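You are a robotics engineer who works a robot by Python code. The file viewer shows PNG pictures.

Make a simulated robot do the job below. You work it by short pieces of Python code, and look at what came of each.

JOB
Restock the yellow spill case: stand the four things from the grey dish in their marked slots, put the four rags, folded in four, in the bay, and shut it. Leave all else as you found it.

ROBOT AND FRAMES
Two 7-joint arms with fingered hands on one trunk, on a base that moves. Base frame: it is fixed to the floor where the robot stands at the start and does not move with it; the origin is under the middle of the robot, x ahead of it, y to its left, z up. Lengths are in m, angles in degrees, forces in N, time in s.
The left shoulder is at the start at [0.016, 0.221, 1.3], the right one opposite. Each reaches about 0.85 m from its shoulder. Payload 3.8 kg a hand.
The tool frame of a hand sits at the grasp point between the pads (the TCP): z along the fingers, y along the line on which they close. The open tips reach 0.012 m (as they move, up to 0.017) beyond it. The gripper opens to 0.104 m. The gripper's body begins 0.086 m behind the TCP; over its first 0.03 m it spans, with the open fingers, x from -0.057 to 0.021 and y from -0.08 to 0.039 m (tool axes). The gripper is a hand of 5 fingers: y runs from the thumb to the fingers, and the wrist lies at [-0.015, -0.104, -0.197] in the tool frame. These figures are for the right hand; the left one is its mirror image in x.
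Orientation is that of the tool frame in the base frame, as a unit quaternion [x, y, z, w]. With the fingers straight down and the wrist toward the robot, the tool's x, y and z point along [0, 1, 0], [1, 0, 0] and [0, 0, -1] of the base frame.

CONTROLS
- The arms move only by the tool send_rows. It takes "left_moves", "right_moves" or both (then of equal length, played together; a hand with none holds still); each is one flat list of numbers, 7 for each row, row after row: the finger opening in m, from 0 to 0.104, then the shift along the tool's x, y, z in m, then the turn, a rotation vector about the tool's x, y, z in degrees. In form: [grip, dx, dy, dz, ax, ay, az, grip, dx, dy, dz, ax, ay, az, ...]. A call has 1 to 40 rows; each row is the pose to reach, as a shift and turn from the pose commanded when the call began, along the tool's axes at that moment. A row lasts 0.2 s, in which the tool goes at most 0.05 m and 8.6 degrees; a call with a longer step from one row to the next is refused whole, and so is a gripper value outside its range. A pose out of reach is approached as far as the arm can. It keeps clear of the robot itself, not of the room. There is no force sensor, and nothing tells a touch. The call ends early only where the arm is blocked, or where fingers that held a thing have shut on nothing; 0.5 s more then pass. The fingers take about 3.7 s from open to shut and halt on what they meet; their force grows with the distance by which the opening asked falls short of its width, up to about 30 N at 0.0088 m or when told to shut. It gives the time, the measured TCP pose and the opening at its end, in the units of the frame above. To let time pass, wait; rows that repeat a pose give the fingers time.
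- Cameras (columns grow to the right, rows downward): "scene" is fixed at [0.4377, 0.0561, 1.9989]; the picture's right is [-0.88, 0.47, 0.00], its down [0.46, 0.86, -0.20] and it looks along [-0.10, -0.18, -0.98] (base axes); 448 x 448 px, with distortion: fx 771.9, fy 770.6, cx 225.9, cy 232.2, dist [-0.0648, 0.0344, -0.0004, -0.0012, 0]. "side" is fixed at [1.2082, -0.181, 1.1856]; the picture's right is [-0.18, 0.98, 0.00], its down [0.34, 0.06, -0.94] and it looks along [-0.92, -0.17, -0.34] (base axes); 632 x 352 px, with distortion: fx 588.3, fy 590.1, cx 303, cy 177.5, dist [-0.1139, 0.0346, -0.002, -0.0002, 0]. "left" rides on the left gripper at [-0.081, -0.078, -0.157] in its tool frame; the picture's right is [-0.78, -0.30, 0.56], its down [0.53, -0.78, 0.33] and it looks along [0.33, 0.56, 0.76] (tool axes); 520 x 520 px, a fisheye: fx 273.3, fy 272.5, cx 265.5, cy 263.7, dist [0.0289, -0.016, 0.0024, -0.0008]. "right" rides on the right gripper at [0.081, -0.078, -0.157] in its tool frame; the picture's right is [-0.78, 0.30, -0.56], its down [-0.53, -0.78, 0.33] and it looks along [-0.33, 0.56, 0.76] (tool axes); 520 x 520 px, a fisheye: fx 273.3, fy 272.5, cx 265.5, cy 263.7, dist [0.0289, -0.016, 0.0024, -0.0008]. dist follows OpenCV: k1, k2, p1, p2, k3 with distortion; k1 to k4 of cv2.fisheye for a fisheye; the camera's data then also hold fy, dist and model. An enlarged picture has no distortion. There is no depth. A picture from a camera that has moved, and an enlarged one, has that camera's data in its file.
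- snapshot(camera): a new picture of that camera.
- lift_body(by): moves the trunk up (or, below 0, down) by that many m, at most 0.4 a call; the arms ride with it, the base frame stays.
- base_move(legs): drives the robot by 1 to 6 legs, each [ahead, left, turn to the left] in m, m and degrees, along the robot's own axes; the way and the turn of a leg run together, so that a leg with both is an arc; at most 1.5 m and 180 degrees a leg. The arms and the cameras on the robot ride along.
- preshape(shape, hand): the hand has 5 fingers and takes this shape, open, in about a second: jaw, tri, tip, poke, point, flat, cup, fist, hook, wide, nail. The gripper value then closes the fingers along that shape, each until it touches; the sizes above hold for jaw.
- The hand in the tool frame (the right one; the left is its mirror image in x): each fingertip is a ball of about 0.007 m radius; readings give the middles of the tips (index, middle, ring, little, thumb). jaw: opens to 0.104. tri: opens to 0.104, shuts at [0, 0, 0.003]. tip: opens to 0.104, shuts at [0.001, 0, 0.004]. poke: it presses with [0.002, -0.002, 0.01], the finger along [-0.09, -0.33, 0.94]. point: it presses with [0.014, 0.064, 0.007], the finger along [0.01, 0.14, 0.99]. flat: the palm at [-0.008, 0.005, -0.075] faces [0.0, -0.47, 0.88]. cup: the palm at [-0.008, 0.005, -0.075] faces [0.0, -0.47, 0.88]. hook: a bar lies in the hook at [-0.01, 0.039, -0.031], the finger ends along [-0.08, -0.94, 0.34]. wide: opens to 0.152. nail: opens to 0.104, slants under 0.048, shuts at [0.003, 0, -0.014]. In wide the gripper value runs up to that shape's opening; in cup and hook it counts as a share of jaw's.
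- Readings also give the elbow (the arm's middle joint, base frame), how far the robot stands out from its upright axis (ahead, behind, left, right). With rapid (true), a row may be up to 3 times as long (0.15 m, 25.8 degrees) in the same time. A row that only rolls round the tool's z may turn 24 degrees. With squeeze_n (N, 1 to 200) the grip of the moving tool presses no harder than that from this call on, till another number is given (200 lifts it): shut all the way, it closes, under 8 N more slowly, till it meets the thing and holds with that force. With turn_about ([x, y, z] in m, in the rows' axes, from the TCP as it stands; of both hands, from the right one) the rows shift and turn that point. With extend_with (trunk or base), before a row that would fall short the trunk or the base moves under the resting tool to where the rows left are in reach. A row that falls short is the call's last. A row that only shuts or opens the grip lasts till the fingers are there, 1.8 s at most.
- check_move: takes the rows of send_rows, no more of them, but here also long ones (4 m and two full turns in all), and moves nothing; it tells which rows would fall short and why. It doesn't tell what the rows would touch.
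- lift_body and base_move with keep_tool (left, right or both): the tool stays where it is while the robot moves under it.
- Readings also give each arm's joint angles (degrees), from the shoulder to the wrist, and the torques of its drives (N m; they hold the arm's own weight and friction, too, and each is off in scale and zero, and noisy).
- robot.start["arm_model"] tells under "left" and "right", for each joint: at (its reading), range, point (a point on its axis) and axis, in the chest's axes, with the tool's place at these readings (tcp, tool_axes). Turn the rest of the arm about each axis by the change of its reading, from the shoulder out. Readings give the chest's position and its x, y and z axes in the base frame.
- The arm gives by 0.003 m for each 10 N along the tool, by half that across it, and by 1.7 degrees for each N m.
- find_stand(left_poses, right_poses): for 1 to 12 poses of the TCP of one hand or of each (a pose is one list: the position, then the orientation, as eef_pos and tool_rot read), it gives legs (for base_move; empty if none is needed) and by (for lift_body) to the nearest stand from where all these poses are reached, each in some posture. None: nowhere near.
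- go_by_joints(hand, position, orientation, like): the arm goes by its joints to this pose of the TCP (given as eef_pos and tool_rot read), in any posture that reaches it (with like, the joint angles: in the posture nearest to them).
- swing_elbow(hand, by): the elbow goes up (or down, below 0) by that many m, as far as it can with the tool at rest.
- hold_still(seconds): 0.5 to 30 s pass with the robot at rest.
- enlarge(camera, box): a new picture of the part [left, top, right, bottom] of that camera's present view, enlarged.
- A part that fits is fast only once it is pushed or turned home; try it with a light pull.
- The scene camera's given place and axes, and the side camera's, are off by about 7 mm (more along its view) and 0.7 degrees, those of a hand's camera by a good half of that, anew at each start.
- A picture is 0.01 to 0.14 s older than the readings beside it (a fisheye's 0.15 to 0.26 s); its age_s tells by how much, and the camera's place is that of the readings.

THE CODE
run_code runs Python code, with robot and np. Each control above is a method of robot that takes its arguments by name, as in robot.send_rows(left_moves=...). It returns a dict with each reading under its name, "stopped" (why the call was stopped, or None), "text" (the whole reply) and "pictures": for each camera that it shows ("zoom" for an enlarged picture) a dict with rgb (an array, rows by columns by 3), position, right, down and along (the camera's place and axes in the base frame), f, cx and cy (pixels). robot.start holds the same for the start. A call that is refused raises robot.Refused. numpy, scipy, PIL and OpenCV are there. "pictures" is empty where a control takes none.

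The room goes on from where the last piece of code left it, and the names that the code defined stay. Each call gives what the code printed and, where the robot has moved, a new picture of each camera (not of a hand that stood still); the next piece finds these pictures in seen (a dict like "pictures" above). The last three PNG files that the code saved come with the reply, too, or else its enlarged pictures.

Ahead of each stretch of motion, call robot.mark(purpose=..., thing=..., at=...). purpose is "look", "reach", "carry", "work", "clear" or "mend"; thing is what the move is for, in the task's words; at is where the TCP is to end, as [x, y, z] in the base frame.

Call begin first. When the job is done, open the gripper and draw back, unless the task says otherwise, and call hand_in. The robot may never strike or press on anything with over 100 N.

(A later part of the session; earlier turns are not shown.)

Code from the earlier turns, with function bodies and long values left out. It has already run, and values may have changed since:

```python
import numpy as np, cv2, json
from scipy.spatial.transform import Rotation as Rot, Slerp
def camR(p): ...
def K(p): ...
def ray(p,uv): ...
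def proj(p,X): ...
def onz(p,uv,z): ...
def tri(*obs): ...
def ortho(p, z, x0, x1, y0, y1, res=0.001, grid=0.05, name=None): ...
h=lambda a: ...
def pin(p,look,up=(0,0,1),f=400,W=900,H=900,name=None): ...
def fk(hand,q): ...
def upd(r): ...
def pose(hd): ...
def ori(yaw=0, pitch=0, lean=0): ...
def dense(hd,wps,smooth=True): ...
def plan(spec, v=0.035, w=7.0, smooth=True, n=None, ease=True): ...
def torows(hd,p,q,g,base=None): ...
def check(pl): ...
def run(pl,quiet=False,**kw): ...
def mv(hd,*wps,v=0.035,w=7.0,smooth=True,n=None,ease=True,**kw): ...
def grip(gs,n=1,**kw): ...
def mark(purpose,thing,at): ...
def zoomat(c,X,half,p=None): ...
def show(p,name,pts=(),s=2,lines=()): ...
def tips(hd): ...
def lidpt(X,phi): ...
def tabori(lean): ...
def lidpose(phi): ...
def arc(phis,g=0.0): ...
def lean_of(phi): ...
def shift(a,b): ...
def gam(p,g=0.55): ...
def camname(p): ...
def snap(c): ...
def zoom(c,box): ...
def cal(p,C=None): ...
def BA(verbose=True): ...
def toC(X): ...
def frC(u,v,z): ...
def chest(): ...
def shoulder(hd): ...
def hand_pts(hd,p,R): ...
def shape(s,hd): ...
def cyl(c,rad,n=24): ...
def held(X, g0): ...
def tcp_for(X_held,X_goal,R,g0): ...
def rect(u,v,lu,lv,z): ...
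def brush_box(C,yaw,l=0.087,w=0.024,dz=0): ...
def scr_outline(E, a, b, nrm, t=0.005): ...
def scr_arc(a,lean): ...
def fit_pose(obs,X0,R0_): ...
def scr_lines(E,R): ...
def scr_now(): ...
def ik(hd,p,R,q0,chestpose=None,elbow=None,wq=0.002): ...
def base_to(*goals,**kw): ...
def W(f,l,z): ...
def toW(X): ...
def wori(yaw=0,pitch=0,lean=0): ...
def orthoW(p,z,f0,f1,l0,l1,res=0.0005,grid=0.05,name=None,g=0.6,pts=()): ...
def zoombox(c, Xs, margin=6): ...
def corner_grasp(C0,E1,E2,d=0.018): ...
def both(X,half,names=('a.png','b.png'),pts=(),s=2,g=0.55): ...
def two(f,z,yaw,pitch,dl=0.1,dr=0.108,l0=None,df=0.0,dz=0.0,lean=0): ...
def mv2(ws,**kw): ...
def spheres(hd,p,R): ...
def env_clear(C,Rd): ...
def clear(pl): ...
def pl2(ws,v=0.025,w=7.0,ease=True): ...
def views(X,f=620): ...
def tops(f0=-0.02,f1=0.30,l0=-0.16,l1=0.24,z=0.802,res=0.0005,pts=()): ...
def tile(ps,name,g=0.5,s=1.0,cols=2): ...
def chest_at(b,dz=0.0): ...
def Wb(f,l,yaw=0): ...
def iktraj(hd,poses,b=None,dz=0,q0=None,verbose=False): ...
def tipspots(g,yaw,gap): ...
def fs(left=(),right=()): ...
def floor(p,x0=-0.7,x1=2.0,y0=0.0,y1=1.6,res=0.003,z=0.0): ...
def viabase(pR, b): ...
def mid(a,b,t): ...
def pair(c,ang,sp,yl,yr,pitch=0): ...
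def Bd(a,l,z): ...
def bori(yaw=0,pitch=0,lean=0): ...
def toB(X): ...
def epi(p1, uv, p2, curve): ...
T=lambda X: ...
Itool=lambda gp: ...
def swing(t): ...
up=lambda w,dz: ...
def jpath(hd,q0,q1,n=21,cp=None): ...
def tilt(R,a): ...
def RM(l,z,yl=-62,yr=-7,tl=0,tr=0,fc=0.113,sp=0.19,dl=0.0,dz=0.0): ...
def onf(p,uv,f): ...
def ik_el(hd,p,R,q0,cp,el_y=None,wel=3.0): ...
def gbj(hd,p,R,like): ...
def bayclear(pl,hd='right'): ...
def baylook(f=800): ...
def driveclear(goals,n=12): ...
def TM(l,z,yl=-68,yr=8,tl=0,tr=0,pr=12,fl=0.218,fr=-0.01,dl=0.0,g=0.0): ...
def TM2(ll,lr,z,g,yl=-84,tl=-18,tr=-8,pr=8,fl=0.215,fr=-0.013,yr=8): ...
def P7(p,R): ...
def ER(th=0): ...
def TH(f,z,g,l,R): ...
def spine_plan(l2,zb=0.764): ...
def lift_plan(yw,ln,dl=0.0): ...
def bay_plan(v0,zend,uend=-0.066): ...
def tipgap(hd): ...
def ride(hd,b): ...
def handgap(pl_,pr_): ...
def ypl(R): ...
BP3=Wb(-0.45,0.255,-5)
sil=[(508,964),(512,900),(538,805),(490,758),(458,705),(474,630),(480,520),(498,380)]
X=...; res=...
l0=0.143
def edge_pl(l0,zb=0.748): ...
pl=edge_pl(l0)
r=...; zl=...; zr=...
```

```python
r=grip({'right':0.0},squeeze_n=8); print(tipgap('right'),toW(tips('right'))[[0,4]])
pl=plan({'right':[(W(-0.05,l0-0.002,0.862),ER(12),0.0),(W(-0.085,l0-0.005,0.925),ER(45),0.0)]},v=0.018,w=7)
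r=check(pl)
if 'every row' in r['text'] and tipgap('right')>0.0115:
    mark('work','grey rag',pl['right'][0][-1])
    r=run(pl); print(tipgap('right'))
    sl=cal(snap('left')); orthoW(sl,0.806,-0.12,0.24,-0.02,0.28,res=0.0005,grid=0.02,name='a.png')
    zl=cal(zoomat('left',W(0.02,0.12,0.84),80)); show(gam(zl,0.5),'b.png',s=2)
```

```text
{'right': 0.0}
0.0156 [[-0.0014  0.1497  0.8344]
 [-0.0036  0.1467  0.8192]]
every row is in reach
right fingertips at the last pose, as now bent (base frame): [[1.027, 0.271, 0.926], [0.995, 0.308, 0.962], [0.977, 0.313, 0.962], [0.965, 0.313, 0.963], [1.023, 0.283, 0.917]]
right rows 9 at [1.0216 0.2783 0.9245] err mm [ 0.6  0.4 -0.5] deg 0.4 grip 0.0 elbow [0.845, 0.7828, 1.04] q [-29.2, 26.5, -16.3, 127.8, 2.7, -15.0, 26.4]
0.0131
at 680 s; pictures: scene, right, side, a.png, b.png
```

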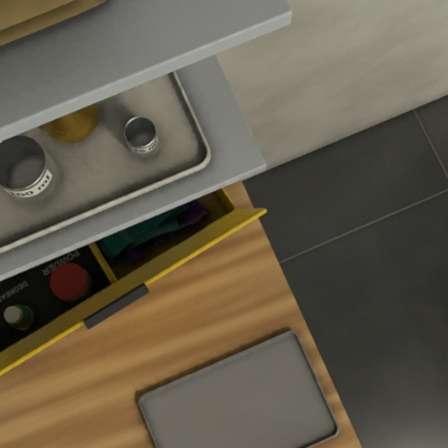

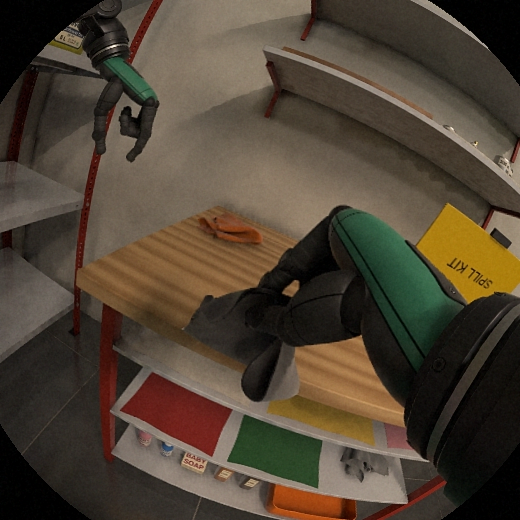

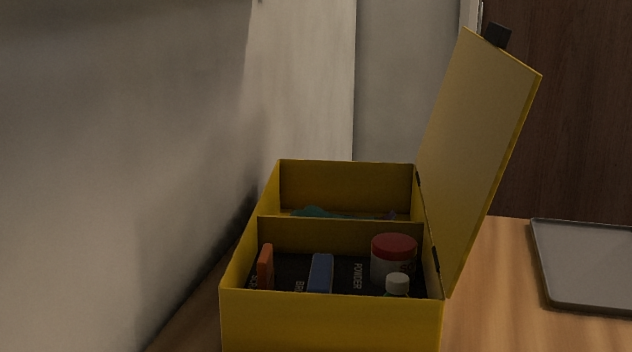

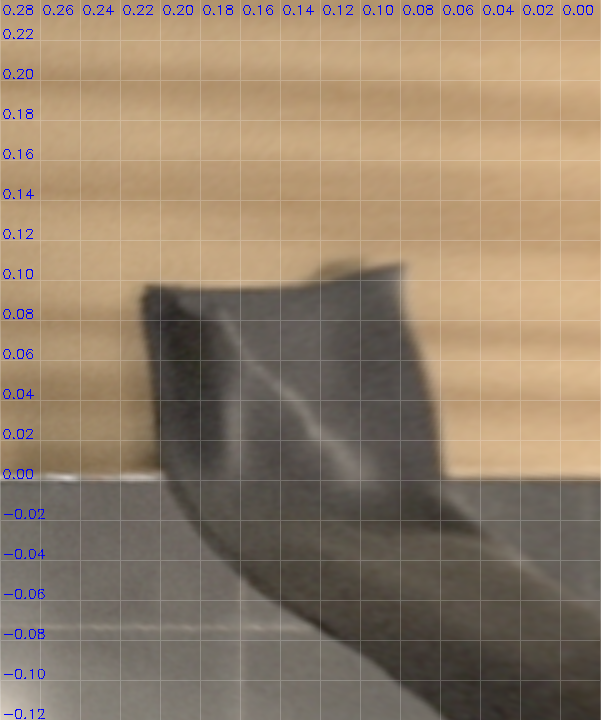

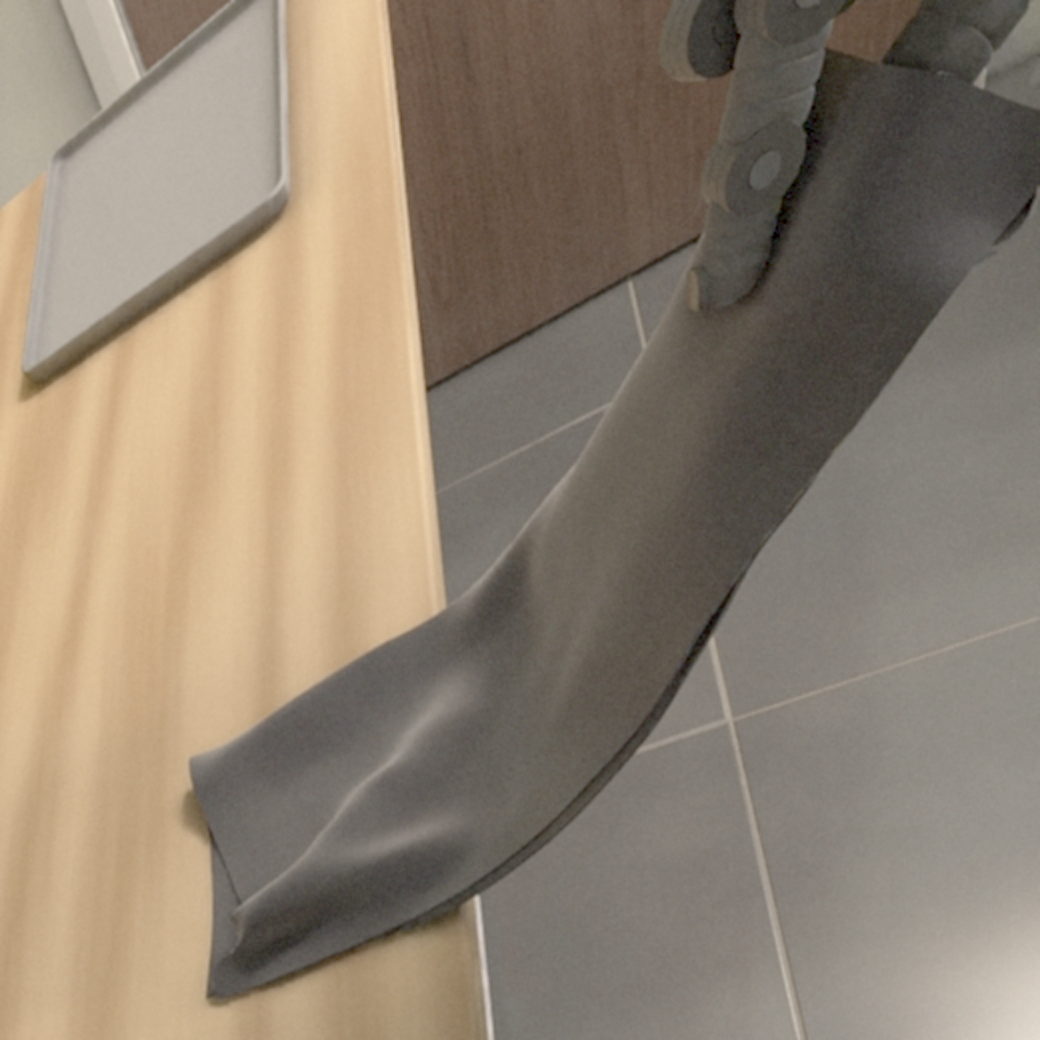

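```python
def ERy(th,dy): return Rot.from_euler('z',dy,degrees=True)*ER(th)
pl=plan({'right':[(W(-0.042,0.143,0.932),ERy(68,2),0.0),(W(0.008,0.150,0.915),ERy(92,4),0.0),(W(0.049,0.155,0.876),ERy(110,5),0.0),(W(0.070,0.157,0.846),ERy(120,5),0.0)]},v=0.02,w=7)
clear(pl); r=check(pl)
if 'every row' in r['text']:
    mark('work','grey rag',pl['right'][0][-1])
    r=run(pl); print(tipgap('right'))
    sl=cal(snap('left')); orthoW(sl,0.815,-0.08,0.20,0.0,0.28,res=0.0004,grid=0.02,name='a.png')
    zl=cal(zoomat('left',W(0.04,0.14,0.82),65)); show(gam(zl,0.5),'b.png',s=2)
    zr=cal(zoomat('right',W(0.05,0.14,0.82),110)); show(gam(zr,0.5),'c.png',s=2)
```

```text
clear {'lid': 0.211, 'shelf': 0.257, 'wall': 0.481, 'case': 0.283, 'hands': 0.165}
every row is in reach
right fingertips at the last pose, as now bent (base frame): [[1.033, 0.12, 0.839], [0.999, 0.089, 0.886], [0.981, 0.089, 0.887], [0.968, 0.089, 0.886], [1.03, 0.13, 0.848]]
right rows 13 at [1.0276 0.1222 0.8459] err mm [-1.   0.3 -0.1] deg 0.4 grip 0.0 elbow [0.9202, 0.3999, 1.1328] q [56.4, 0.3, -33.1, 28.2, 46.9, -79.9, 11.4]
0.0145
at 688 s; pictures: scene, right, side, a.png, b.png, c.png
```

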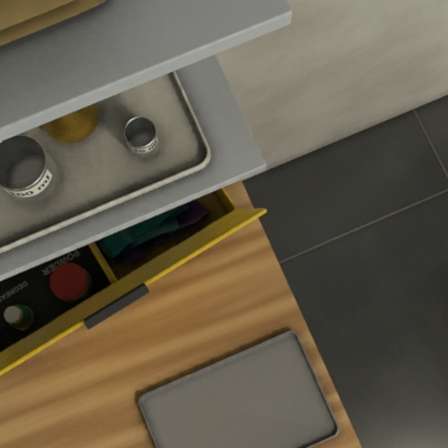

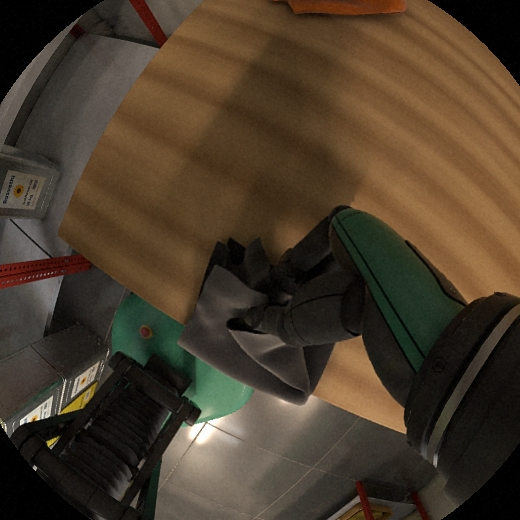

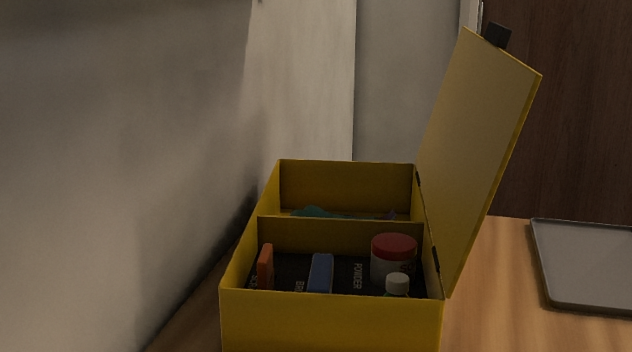

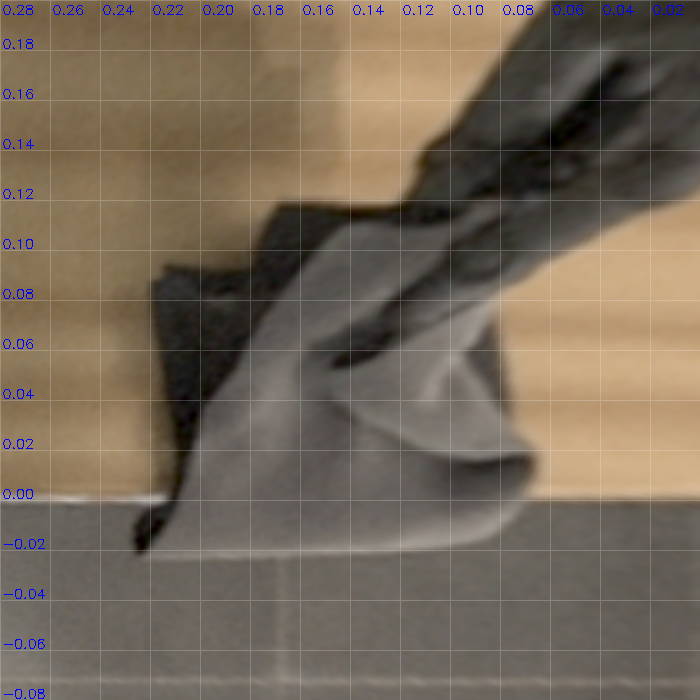

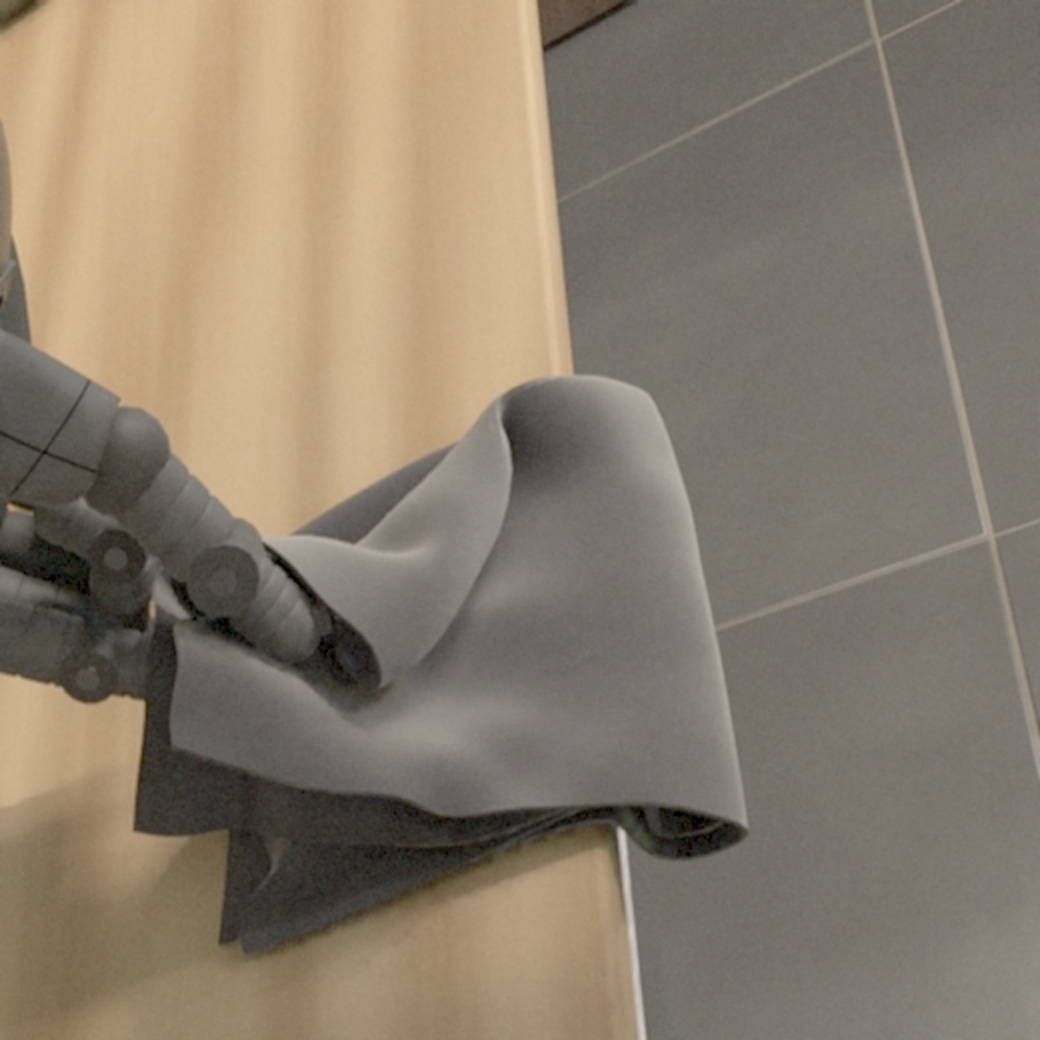

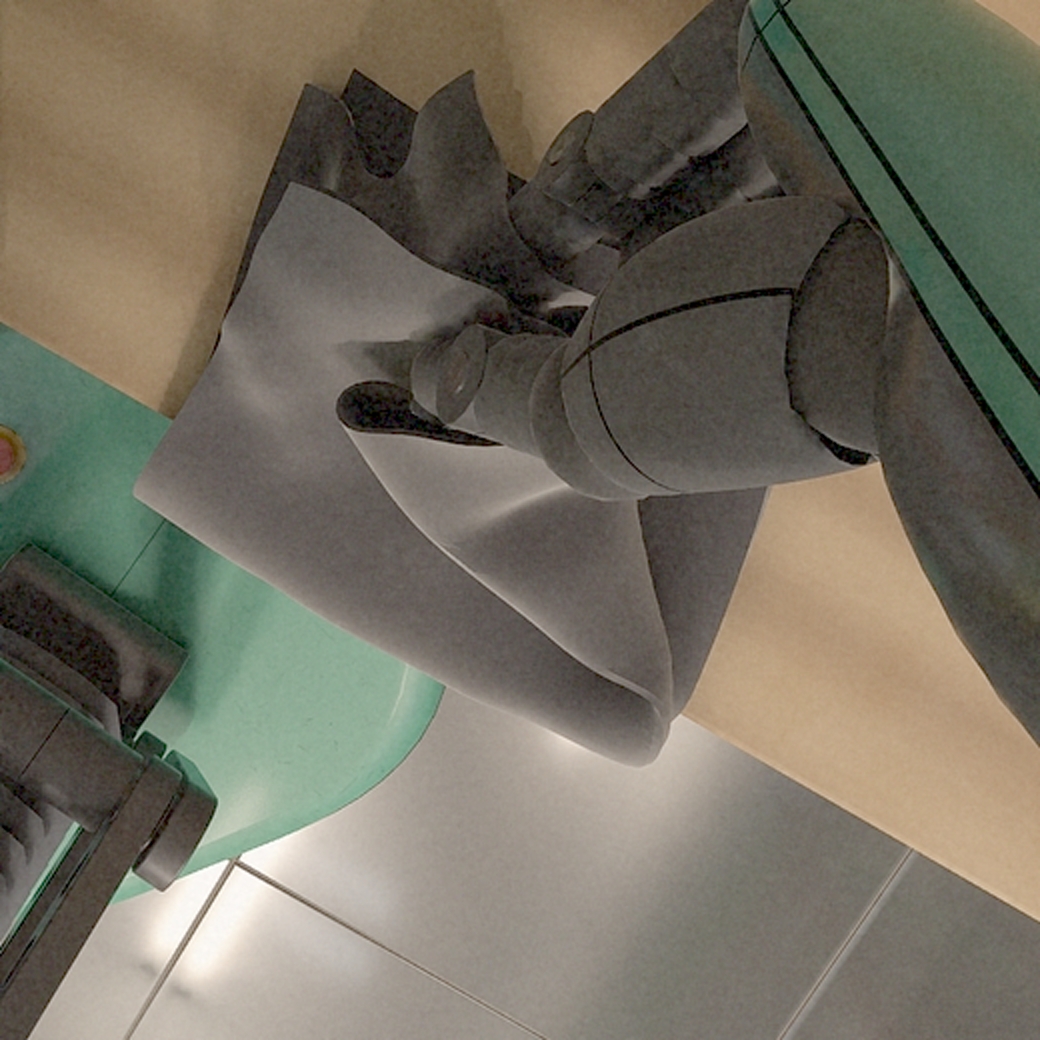

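```python
for nm,a,b in [('loop tip',(338,408),(381,683)),('top corner',(290,184),(172,745)),('2nd corner',(473,71),(136,829)),('3rd',(306,85),(245,951)),('4th',(354,69),(220,941)),('spine L',(135,492),(747,830)),('kink',(665,715),(503,400)),('dent',(450,548),(435,555))]:
    X,res=tri((zr,h(a)),(zl,h(b))); print(nm,toW(X),res)
cur=[(381,683),(375,650),(345,620),(310,590),(265,540)]
for a in [(350,428),(400,433),(450,440),(495,445)]:
    X,res=epi(zr,a,zl,cur); print('upper loop edge',a,toW(X),res)
cur=[(381,690),(420,660),(470,590),(505,510),(512,450),(503,400)]
for a in [(370,470),(420,530),(500,595),(600,670)]:
    X,res=epi(zr,a,zl,cur); print('fold crest',a,toW(X),res)
cur=[(265,540),(310,535),(370,548),(420,495),(470,435),(500,400)]
for a in [(638,505),(650,580),(668,660)]:
    X,res=epi(zr,a,zl,cur); print('hinge',a,toW(X),res)
print(toW(tips('right'))); p,R=pose('right'); print(np.round([toW(p+R.apply(e))-toW(p) for e in np.eye(3)],2))
zl2=cal(zoomat('left',W(0.07,0.14,0.845),28)); show(gam(zl2,0.5),'b.png',s=2)
zr2=cal(zoomat('right',W(0.07,0.14,0.845),55)); show(gam(zr2,0.5),'a.png',s=2)
```

```text
loop tip [0.0431 0.1733 0.84  ] [0.0014 0.0014]
top corner [0.0826 0.1978 0.8685] [0.0016 0.0016]
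2nd corner [0.1112 0.1829 0.8293] [0.0007 0.0006]
3rd [0.0895 0.2143 0.807 ] [0.0005 0.0005]
4th [0.0975 0.2071 0.8046] [0.0004 0.0004]
spine L [-0.0224  0.2059  0.789 ] [0.0003 0.0003]
kink [0.0149 0.0821 0.8266] [0.0007 0.0007]
dent [0.0298 0.1408 0.8406] [0.0009 0.0009]
upper loop edge (350, 428) [0.0493 0.169  0.8643] [0.0001 0.0001]
upper loop edge (400, 433) [0.0546 0.1616 0.8689] [0.0001 0.0001]
upper loop edge (450, 440) [0.0589 0.1543 0.8722] [0.0001 0.0001]
upper loop edge (495, 445) [0.061  0.1474 0.8687] [0.0005 0.0005]
fold crest (370, 470) [0.0321 0.1609 0.8348] [0.0001 0.0001]
fold crest (420, 530) [0.0247 0.1458 0.8309] [0.0001 0.    ]
fold crest (500, 595) [0.0187 0.1239 0.8257] [0.0001 0.0001]
fold crest (600, 670) [0.0146 0.0973 0.8241] [0.0001 0.    ]
hinge (638, 505) [0.049  0.1081 0.8222] [0.0001 0.0001]
hinge (650, 580) [0.0365 0.0979 0.8227] [0.0001 0.0001]
hinge (668, 660) [0.0238 0.0862 0.8238] [0.0001 0.0001]
[[0.0714 0.1607 0.8398]
 [0.1052 0.1287 0.8855]
 [0.1066 0.1111 0.8867]
 [0.1063 0.0991 0.886 ]
 [0.0609 0.156  0.8486]]
[[ 0.11  0.94  0.32]
 [ 0.76  0.13 -0.64]
 [-0.64  0.31 -0.7 ]]
at 693 s; pictures: b.png, a.png
```

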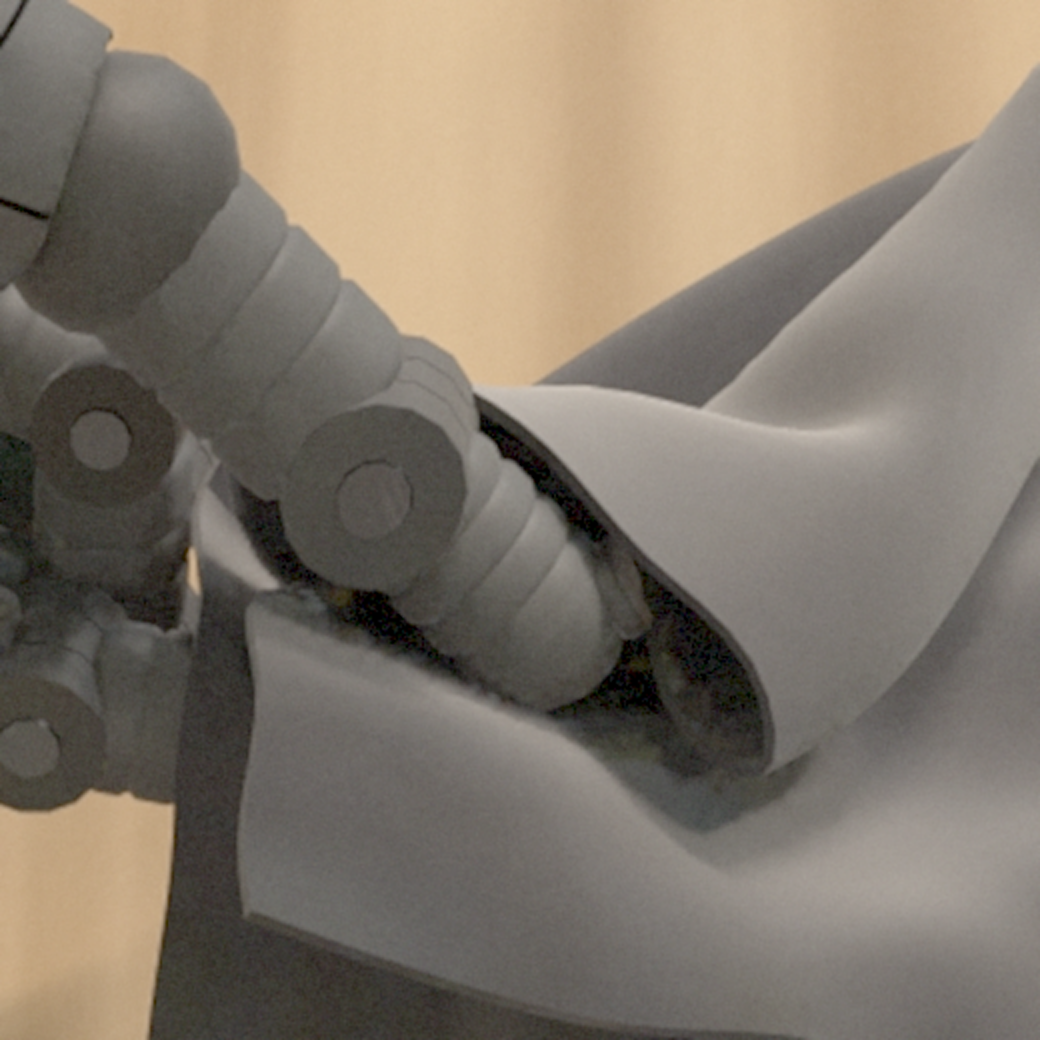

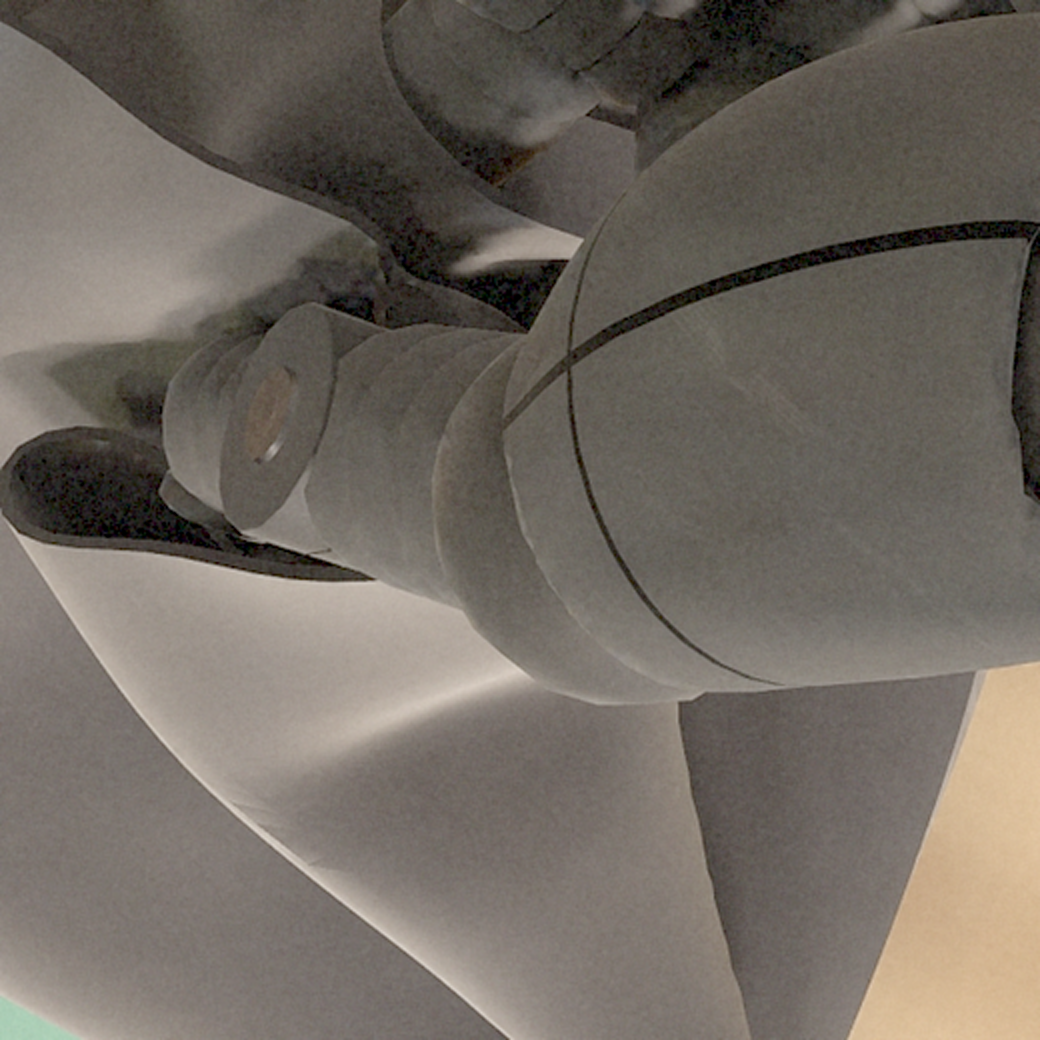

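```python
pl=plan({'right':[(W(0.067,0.160,0.838),ERy(120,5),0.012),(W(0.080,0.160,0.84),ERy(116,5),0.024),(W(0.101,0.158,0.856),ERy(106,4),0.032),(W(0.085,0.152,0.905),ERy(88,0),0.034)]},v=[0.008,0.012,0.014,0.022],w=7)
clear(pl); r=check(pl)
if 'every row' in r['text']:
    mark('clear','grey rag',pl['right'][0][-1])
    r=run(pl); print(ypl(pose('right')[1]))
    zl=cal(zoomat('left',W(0.04,0.14,0.82),55)); show(gam(zl,0.5),'b.png',s=2)
    zr=cal(zoomat('right',W(0.04,0.14,0.82),90)); show(gam(zr,0.5),'a.png',s=2)
```

```text
clear {'lid': 0.212, 'shelf': 0.259, 'wall': 0.477, 'case': 0.279, 'hands': 0.161}
every row is in reach
right fingertips at the last pose, as now bent (base frame): [[1.028, 0.101, 0.901], [0.993, 0.103, 0.956], [0.975, 0.105, 0.957], [0.962, 0.106, 0.956], [1.025, 0.116, 0.902]]
right rows 9 at [1.0235 0.1074 0.905 ] err mm [1. 0. 0.] deg 0.3 grip 0.0338 elbow [0.8488, 0.5038, 1.0481] q [31.2, 17.2, -30.4, 84.6, 36.8, -67.2, 26.2]
[  1.   -7.5 -22. ]
at 698 s; pictures: scene, right, side, b.png, a.png
```

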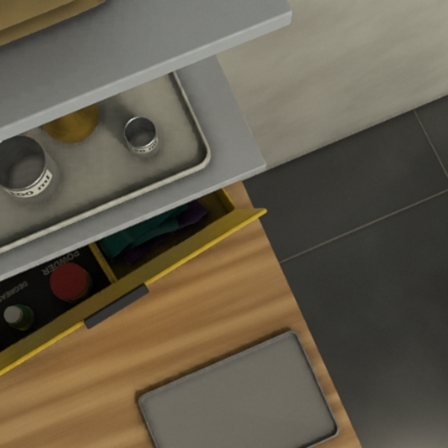

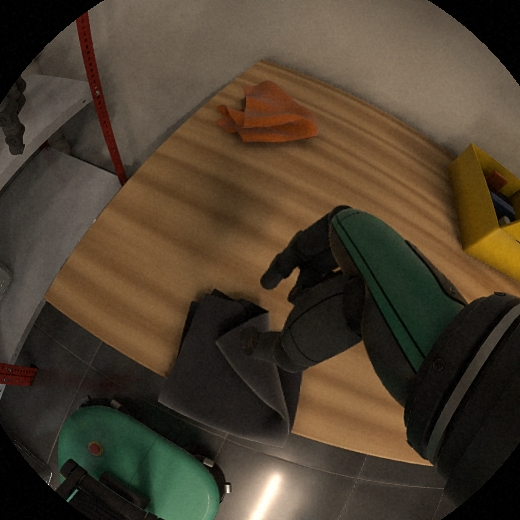

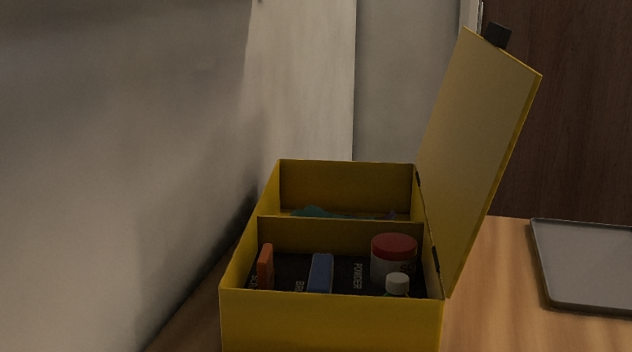

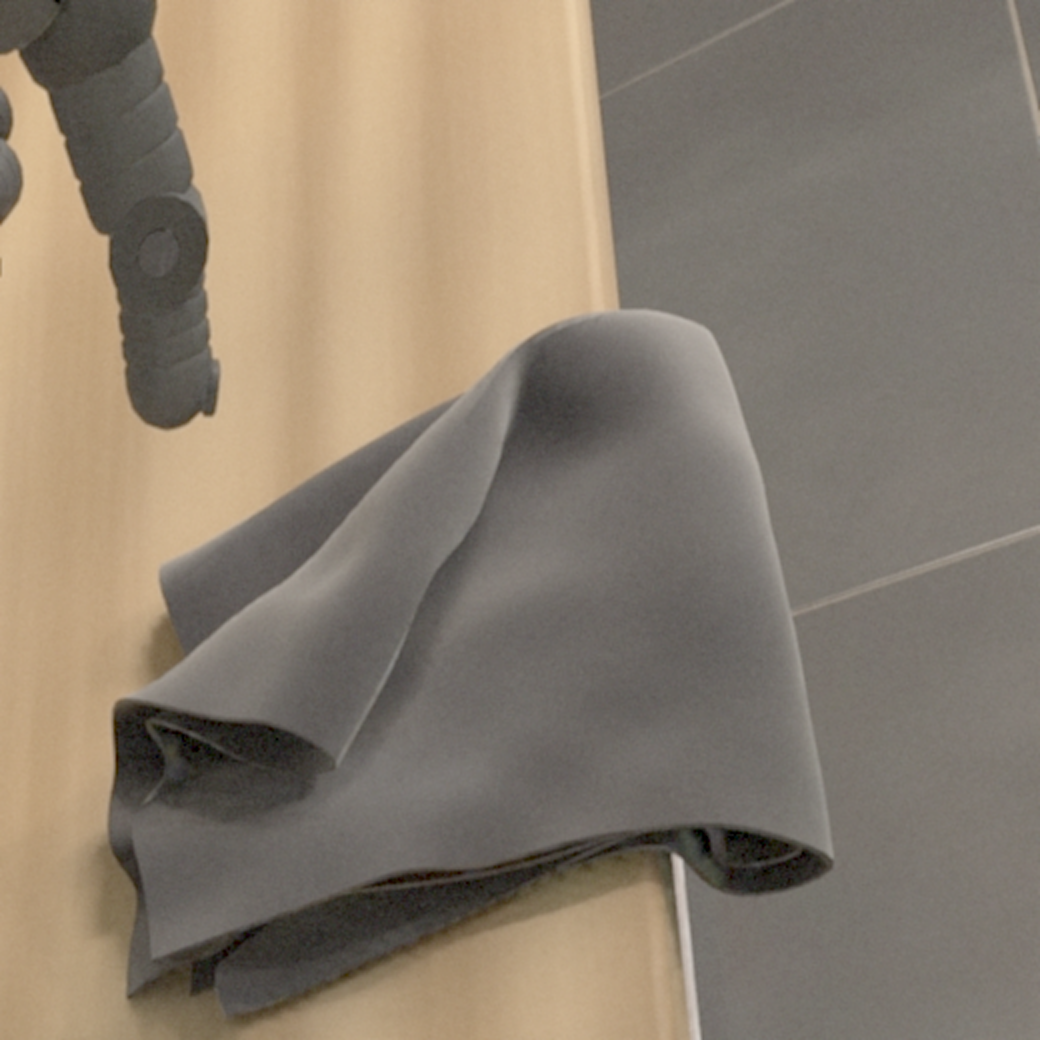

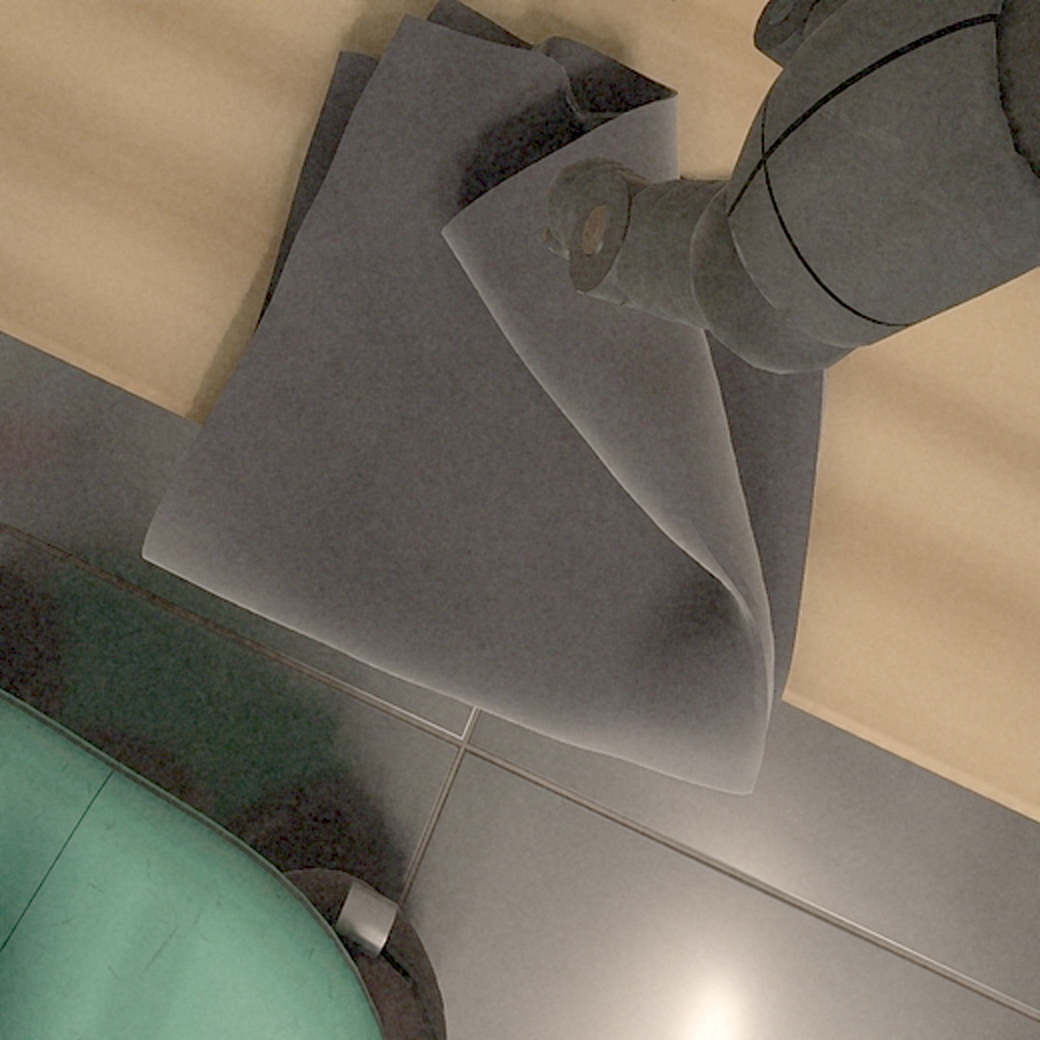

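```python
for nm,a,b in [('flap corner',(444,232),(337,767)),('hinge end',(677,95),(117,703)),('top corner',(405,15),(157,959)),('2nd',(440,-3),(128,995)),('3rd',(341,52),(228,1016)),('spine L',(143,553),(833,862)),('spine R',(750,792),(710,335)),('kink',(750,615),(525,360))]:
    X,res=tri((zr,h(a)),(zl,h(b))); print(nm,toW(X),res)
cur=[(337,767),(380,690),(410,630),(435,575),(475,520),(505,440),(525,360)]
for a in [(480,300),(530,375),(600,460),(660,525),(720,578)]:
    X,res=epi(zr,a,zl,cur); print('free fold',a,toW(X),res)
cur=[(117,703),(190,655),(260,598),(320,548),(390,470),(455,402),(520,350)]
for a in [(678,150),(705,330),(730,450),(755,570)]:
    X,res=epi(zr,a,zl,cur); print('hinge',a,toW(X),res)
cur=[(337,767),(310,742),(265,723),(215,718),(160,705),(117,703)]
for a in [(480,197),(530,165),(590,130),(640,108)]:
    X,res=epi(zr,a,zl,cur); print('end edge',a,toW(X),res)
print('bottom far right',toW(onz(zl,h((163,570)),0.82)))
```

```text
flap corner [0.0594 0.1754 0.8225] [0.0004 0.0004]
hinge end [0.1083 0.1399 0.8272] [0.0003 0.0003]
top corner [0.1006 0.2071 0.8184] [0.0001 0.0001]
2nd [0.1129 0.2037 0.805 ] [0.0003 0.0003]
3rd [0.0888 0.2182 0.8071] [0. 0.]
spine L [-0.0228  0.2049  0.7863] [0. 0.]
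spine R [-0.0142  0.065   0.7942] [0. 0.]
kink [0.0173 0.0854 0.8244] [0.0006 0.0006]
free fold (480, 300) [0.049  0.1619 0.8262] [0.0001 0.0001]
free fold (530, 375) [0.0397 0.1457 0.8284] [0.0001 0.0001]
free fold (600, 460) [0.0308 0.1249 0.8235] [0. 0.]
free fold (660, 525) [0.0246 0.1084 0.8231] [0. 0.]
free fold (720, 578) [0.0205 0.0931 0.8229] [0. 0.]
hinge (678, 150) [0.0971 0.1346 0.8258] [0.0001 0.0001]
hinge (705, 330) [0.0635 0.1136 0.8227] [0. 0.]
hinge (730, 450) [0.0431 0.1005 0.8262] [0. 0.]
hinge (755, 570) [0.0245 0.0877 0.8264] [0. 0.]
end edge (480, 197) [0.0672 0.1712 0.8328] [0.0001 0.0001]
end edge (530, 165) [0.0776 0.1644 0.834 ] [0. 0.]
end edge (590, 130) [0.0903 0.1555 0.8336] [0.0001 0.0001]
end edge (640, 108) [0.1007 0.147  0.8311] [0. 0.]
bottom far right [0.1009 0.0965 0.82  ]
at 698 s; pictures: none, as the robot has not moved
```

```python
K0=np.array([0.0173,0.085]); ha=np.array([0.857,0.516]); hp=np.array([-0.516,0.857])
def HP(al,pe,z): q=K0+ha*al+hp*pe; return W(q[0],q[1],z)
Rf=wori(31,0,18)
pl=plan({'right':[(HP(0.068,0.046,0.868),wori(28,0,14),0.044),(HP(0.0675,0.042,0.8272),Rf,0.044)]},v=[0.022,0.011],w=8)
clear(pl); r=check(pl)
if 'every row' in r['text']:
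    mark('mend','grey rag',pl['right'][0][-1])
    r=run(pl); print(toW(tips('right'))[[0,4]])
    zl=cal(zoomat('left',W(0.055,0.15,0.825),32)); show(gam(zl,0.5),'b.png',s=2)
    zr=cal(zoomat('right',W(0.055,0.15,0.825),75)); show(gam(zr,0.5),'a.png',s=2)
```

```text
clear {'lid': 0.279, 'shelf': 0.323, 'wall': 0.511, 'case': 0.303, 'hands': 0.165}
every row is in reach
right fingertips at the last pose, as now bent (base frame): [[1.038, 0.116, 0.823], [1.032, 0.144, 0.875], [1.019, 0.141, 0.887], [1.011, 0.139, 0.897], [1.016, 0.16, 0.824]]
right rows 11 at [1.0286 0.1389 0.8269] err mm [-0.1  0.4 -0.3] deg 0.3 grip 0.0434 elbow [0.836, 0.5232, 1.042] q [29.4, 22.2, -53.0, 89.5, 9.9, -57.2, 12.4]
[[0.0787 0.1692 0.8235]
 [0.0274 0.1397 0.8237]]
at 701 s; pictures: scene, right, side, b.png, a.png
```

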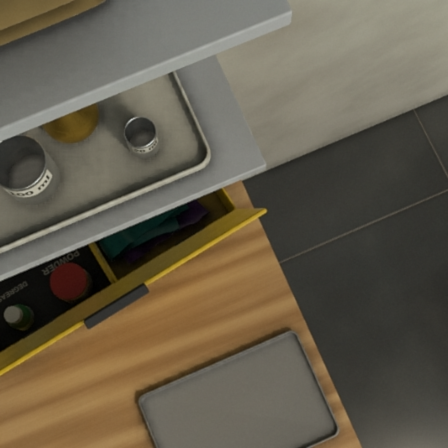

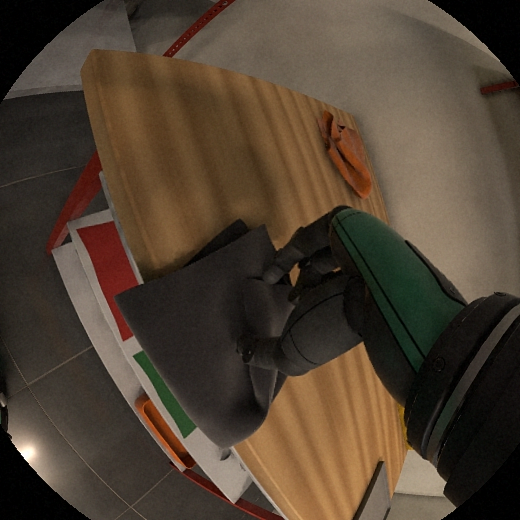

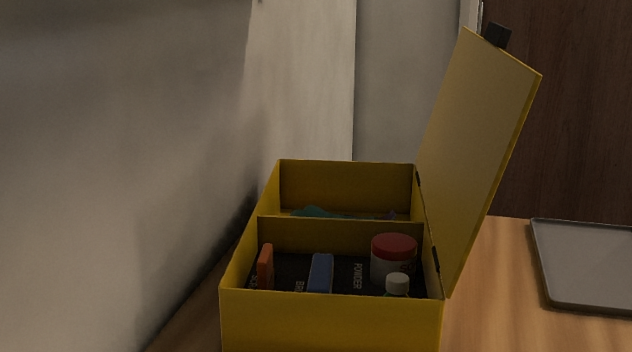

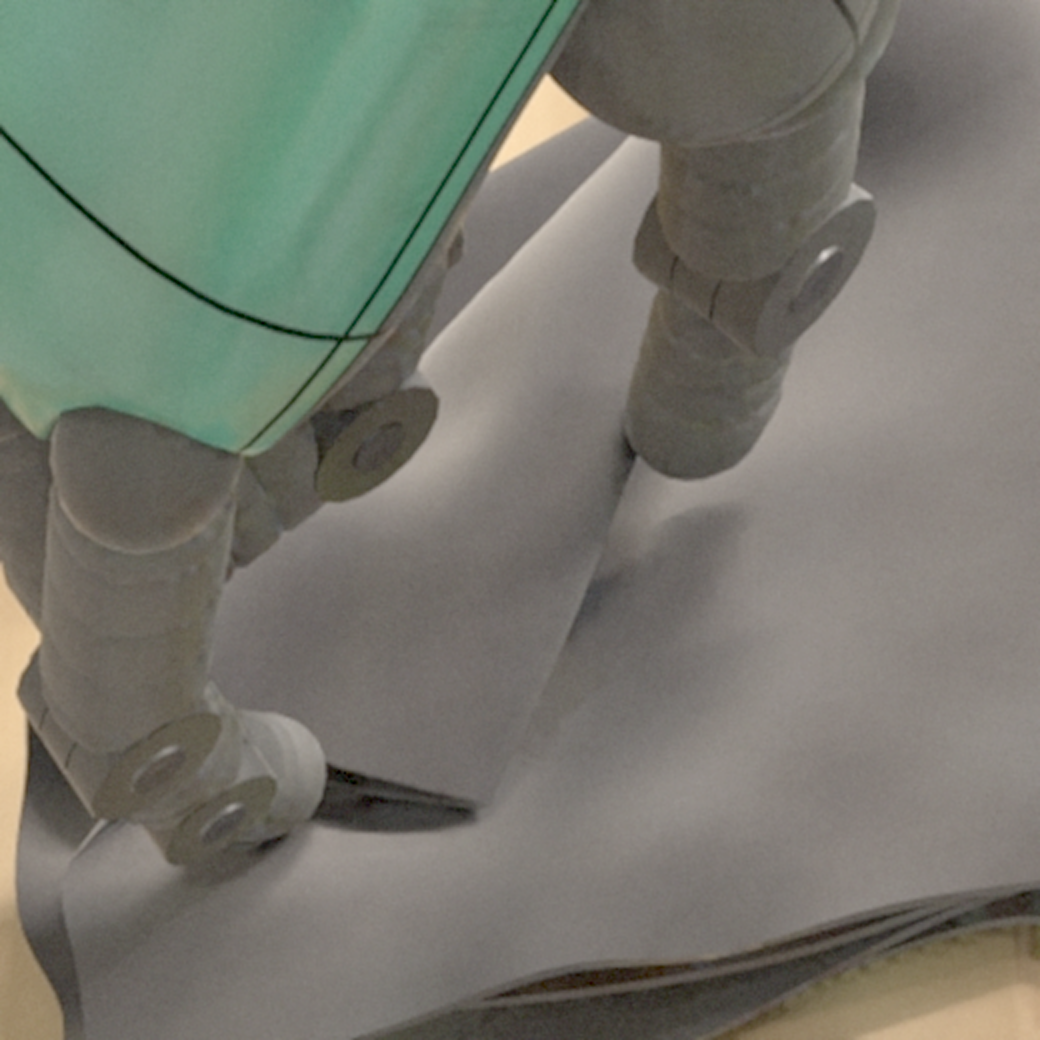

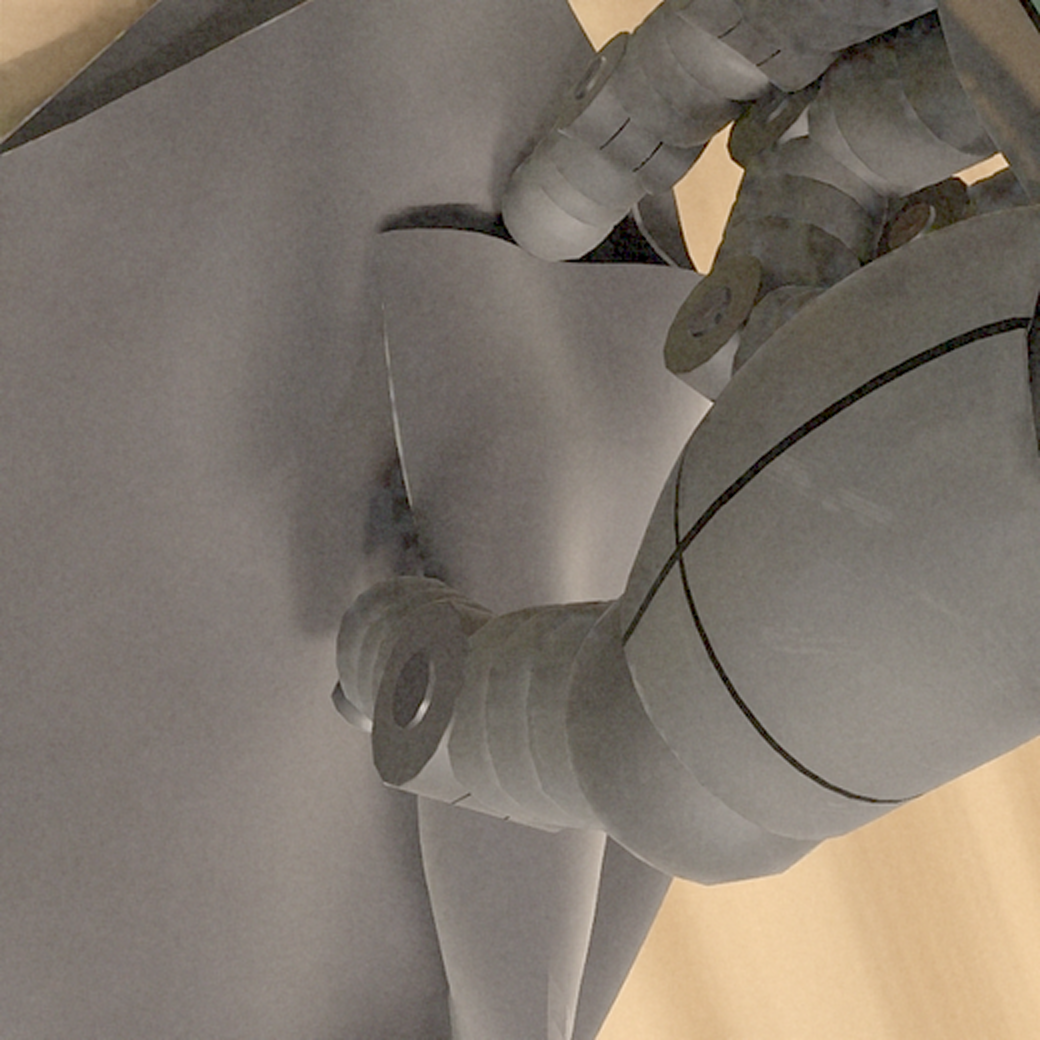

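```python
r=run(plan({'right':[(HP(0.0675,0.042,0.8250),Rf,0.044)]},v=0.01),quiet=True)
r=grip({'right':0.0},squeeze_n=5); print(tipgap('right'),toW(tips('right'))[[0,4]])
zl=cal(zoomat('left',W(0.055,0.15,0.825),32)); show(gam(zl,0.5),'b.png',s=2)
zr=cal(zoomat('right',W(0.055,0.15,0.825),75)); show(gam(zr,0.5),'a.png',s=2)
```

```text
{'right': 0.0}
0.015 [[0.0576 0.1577 0.8204]
 [0.045  0.1499 0.8226]]
at 706 s; pictures: scene, right, side, b.png, a.png
```

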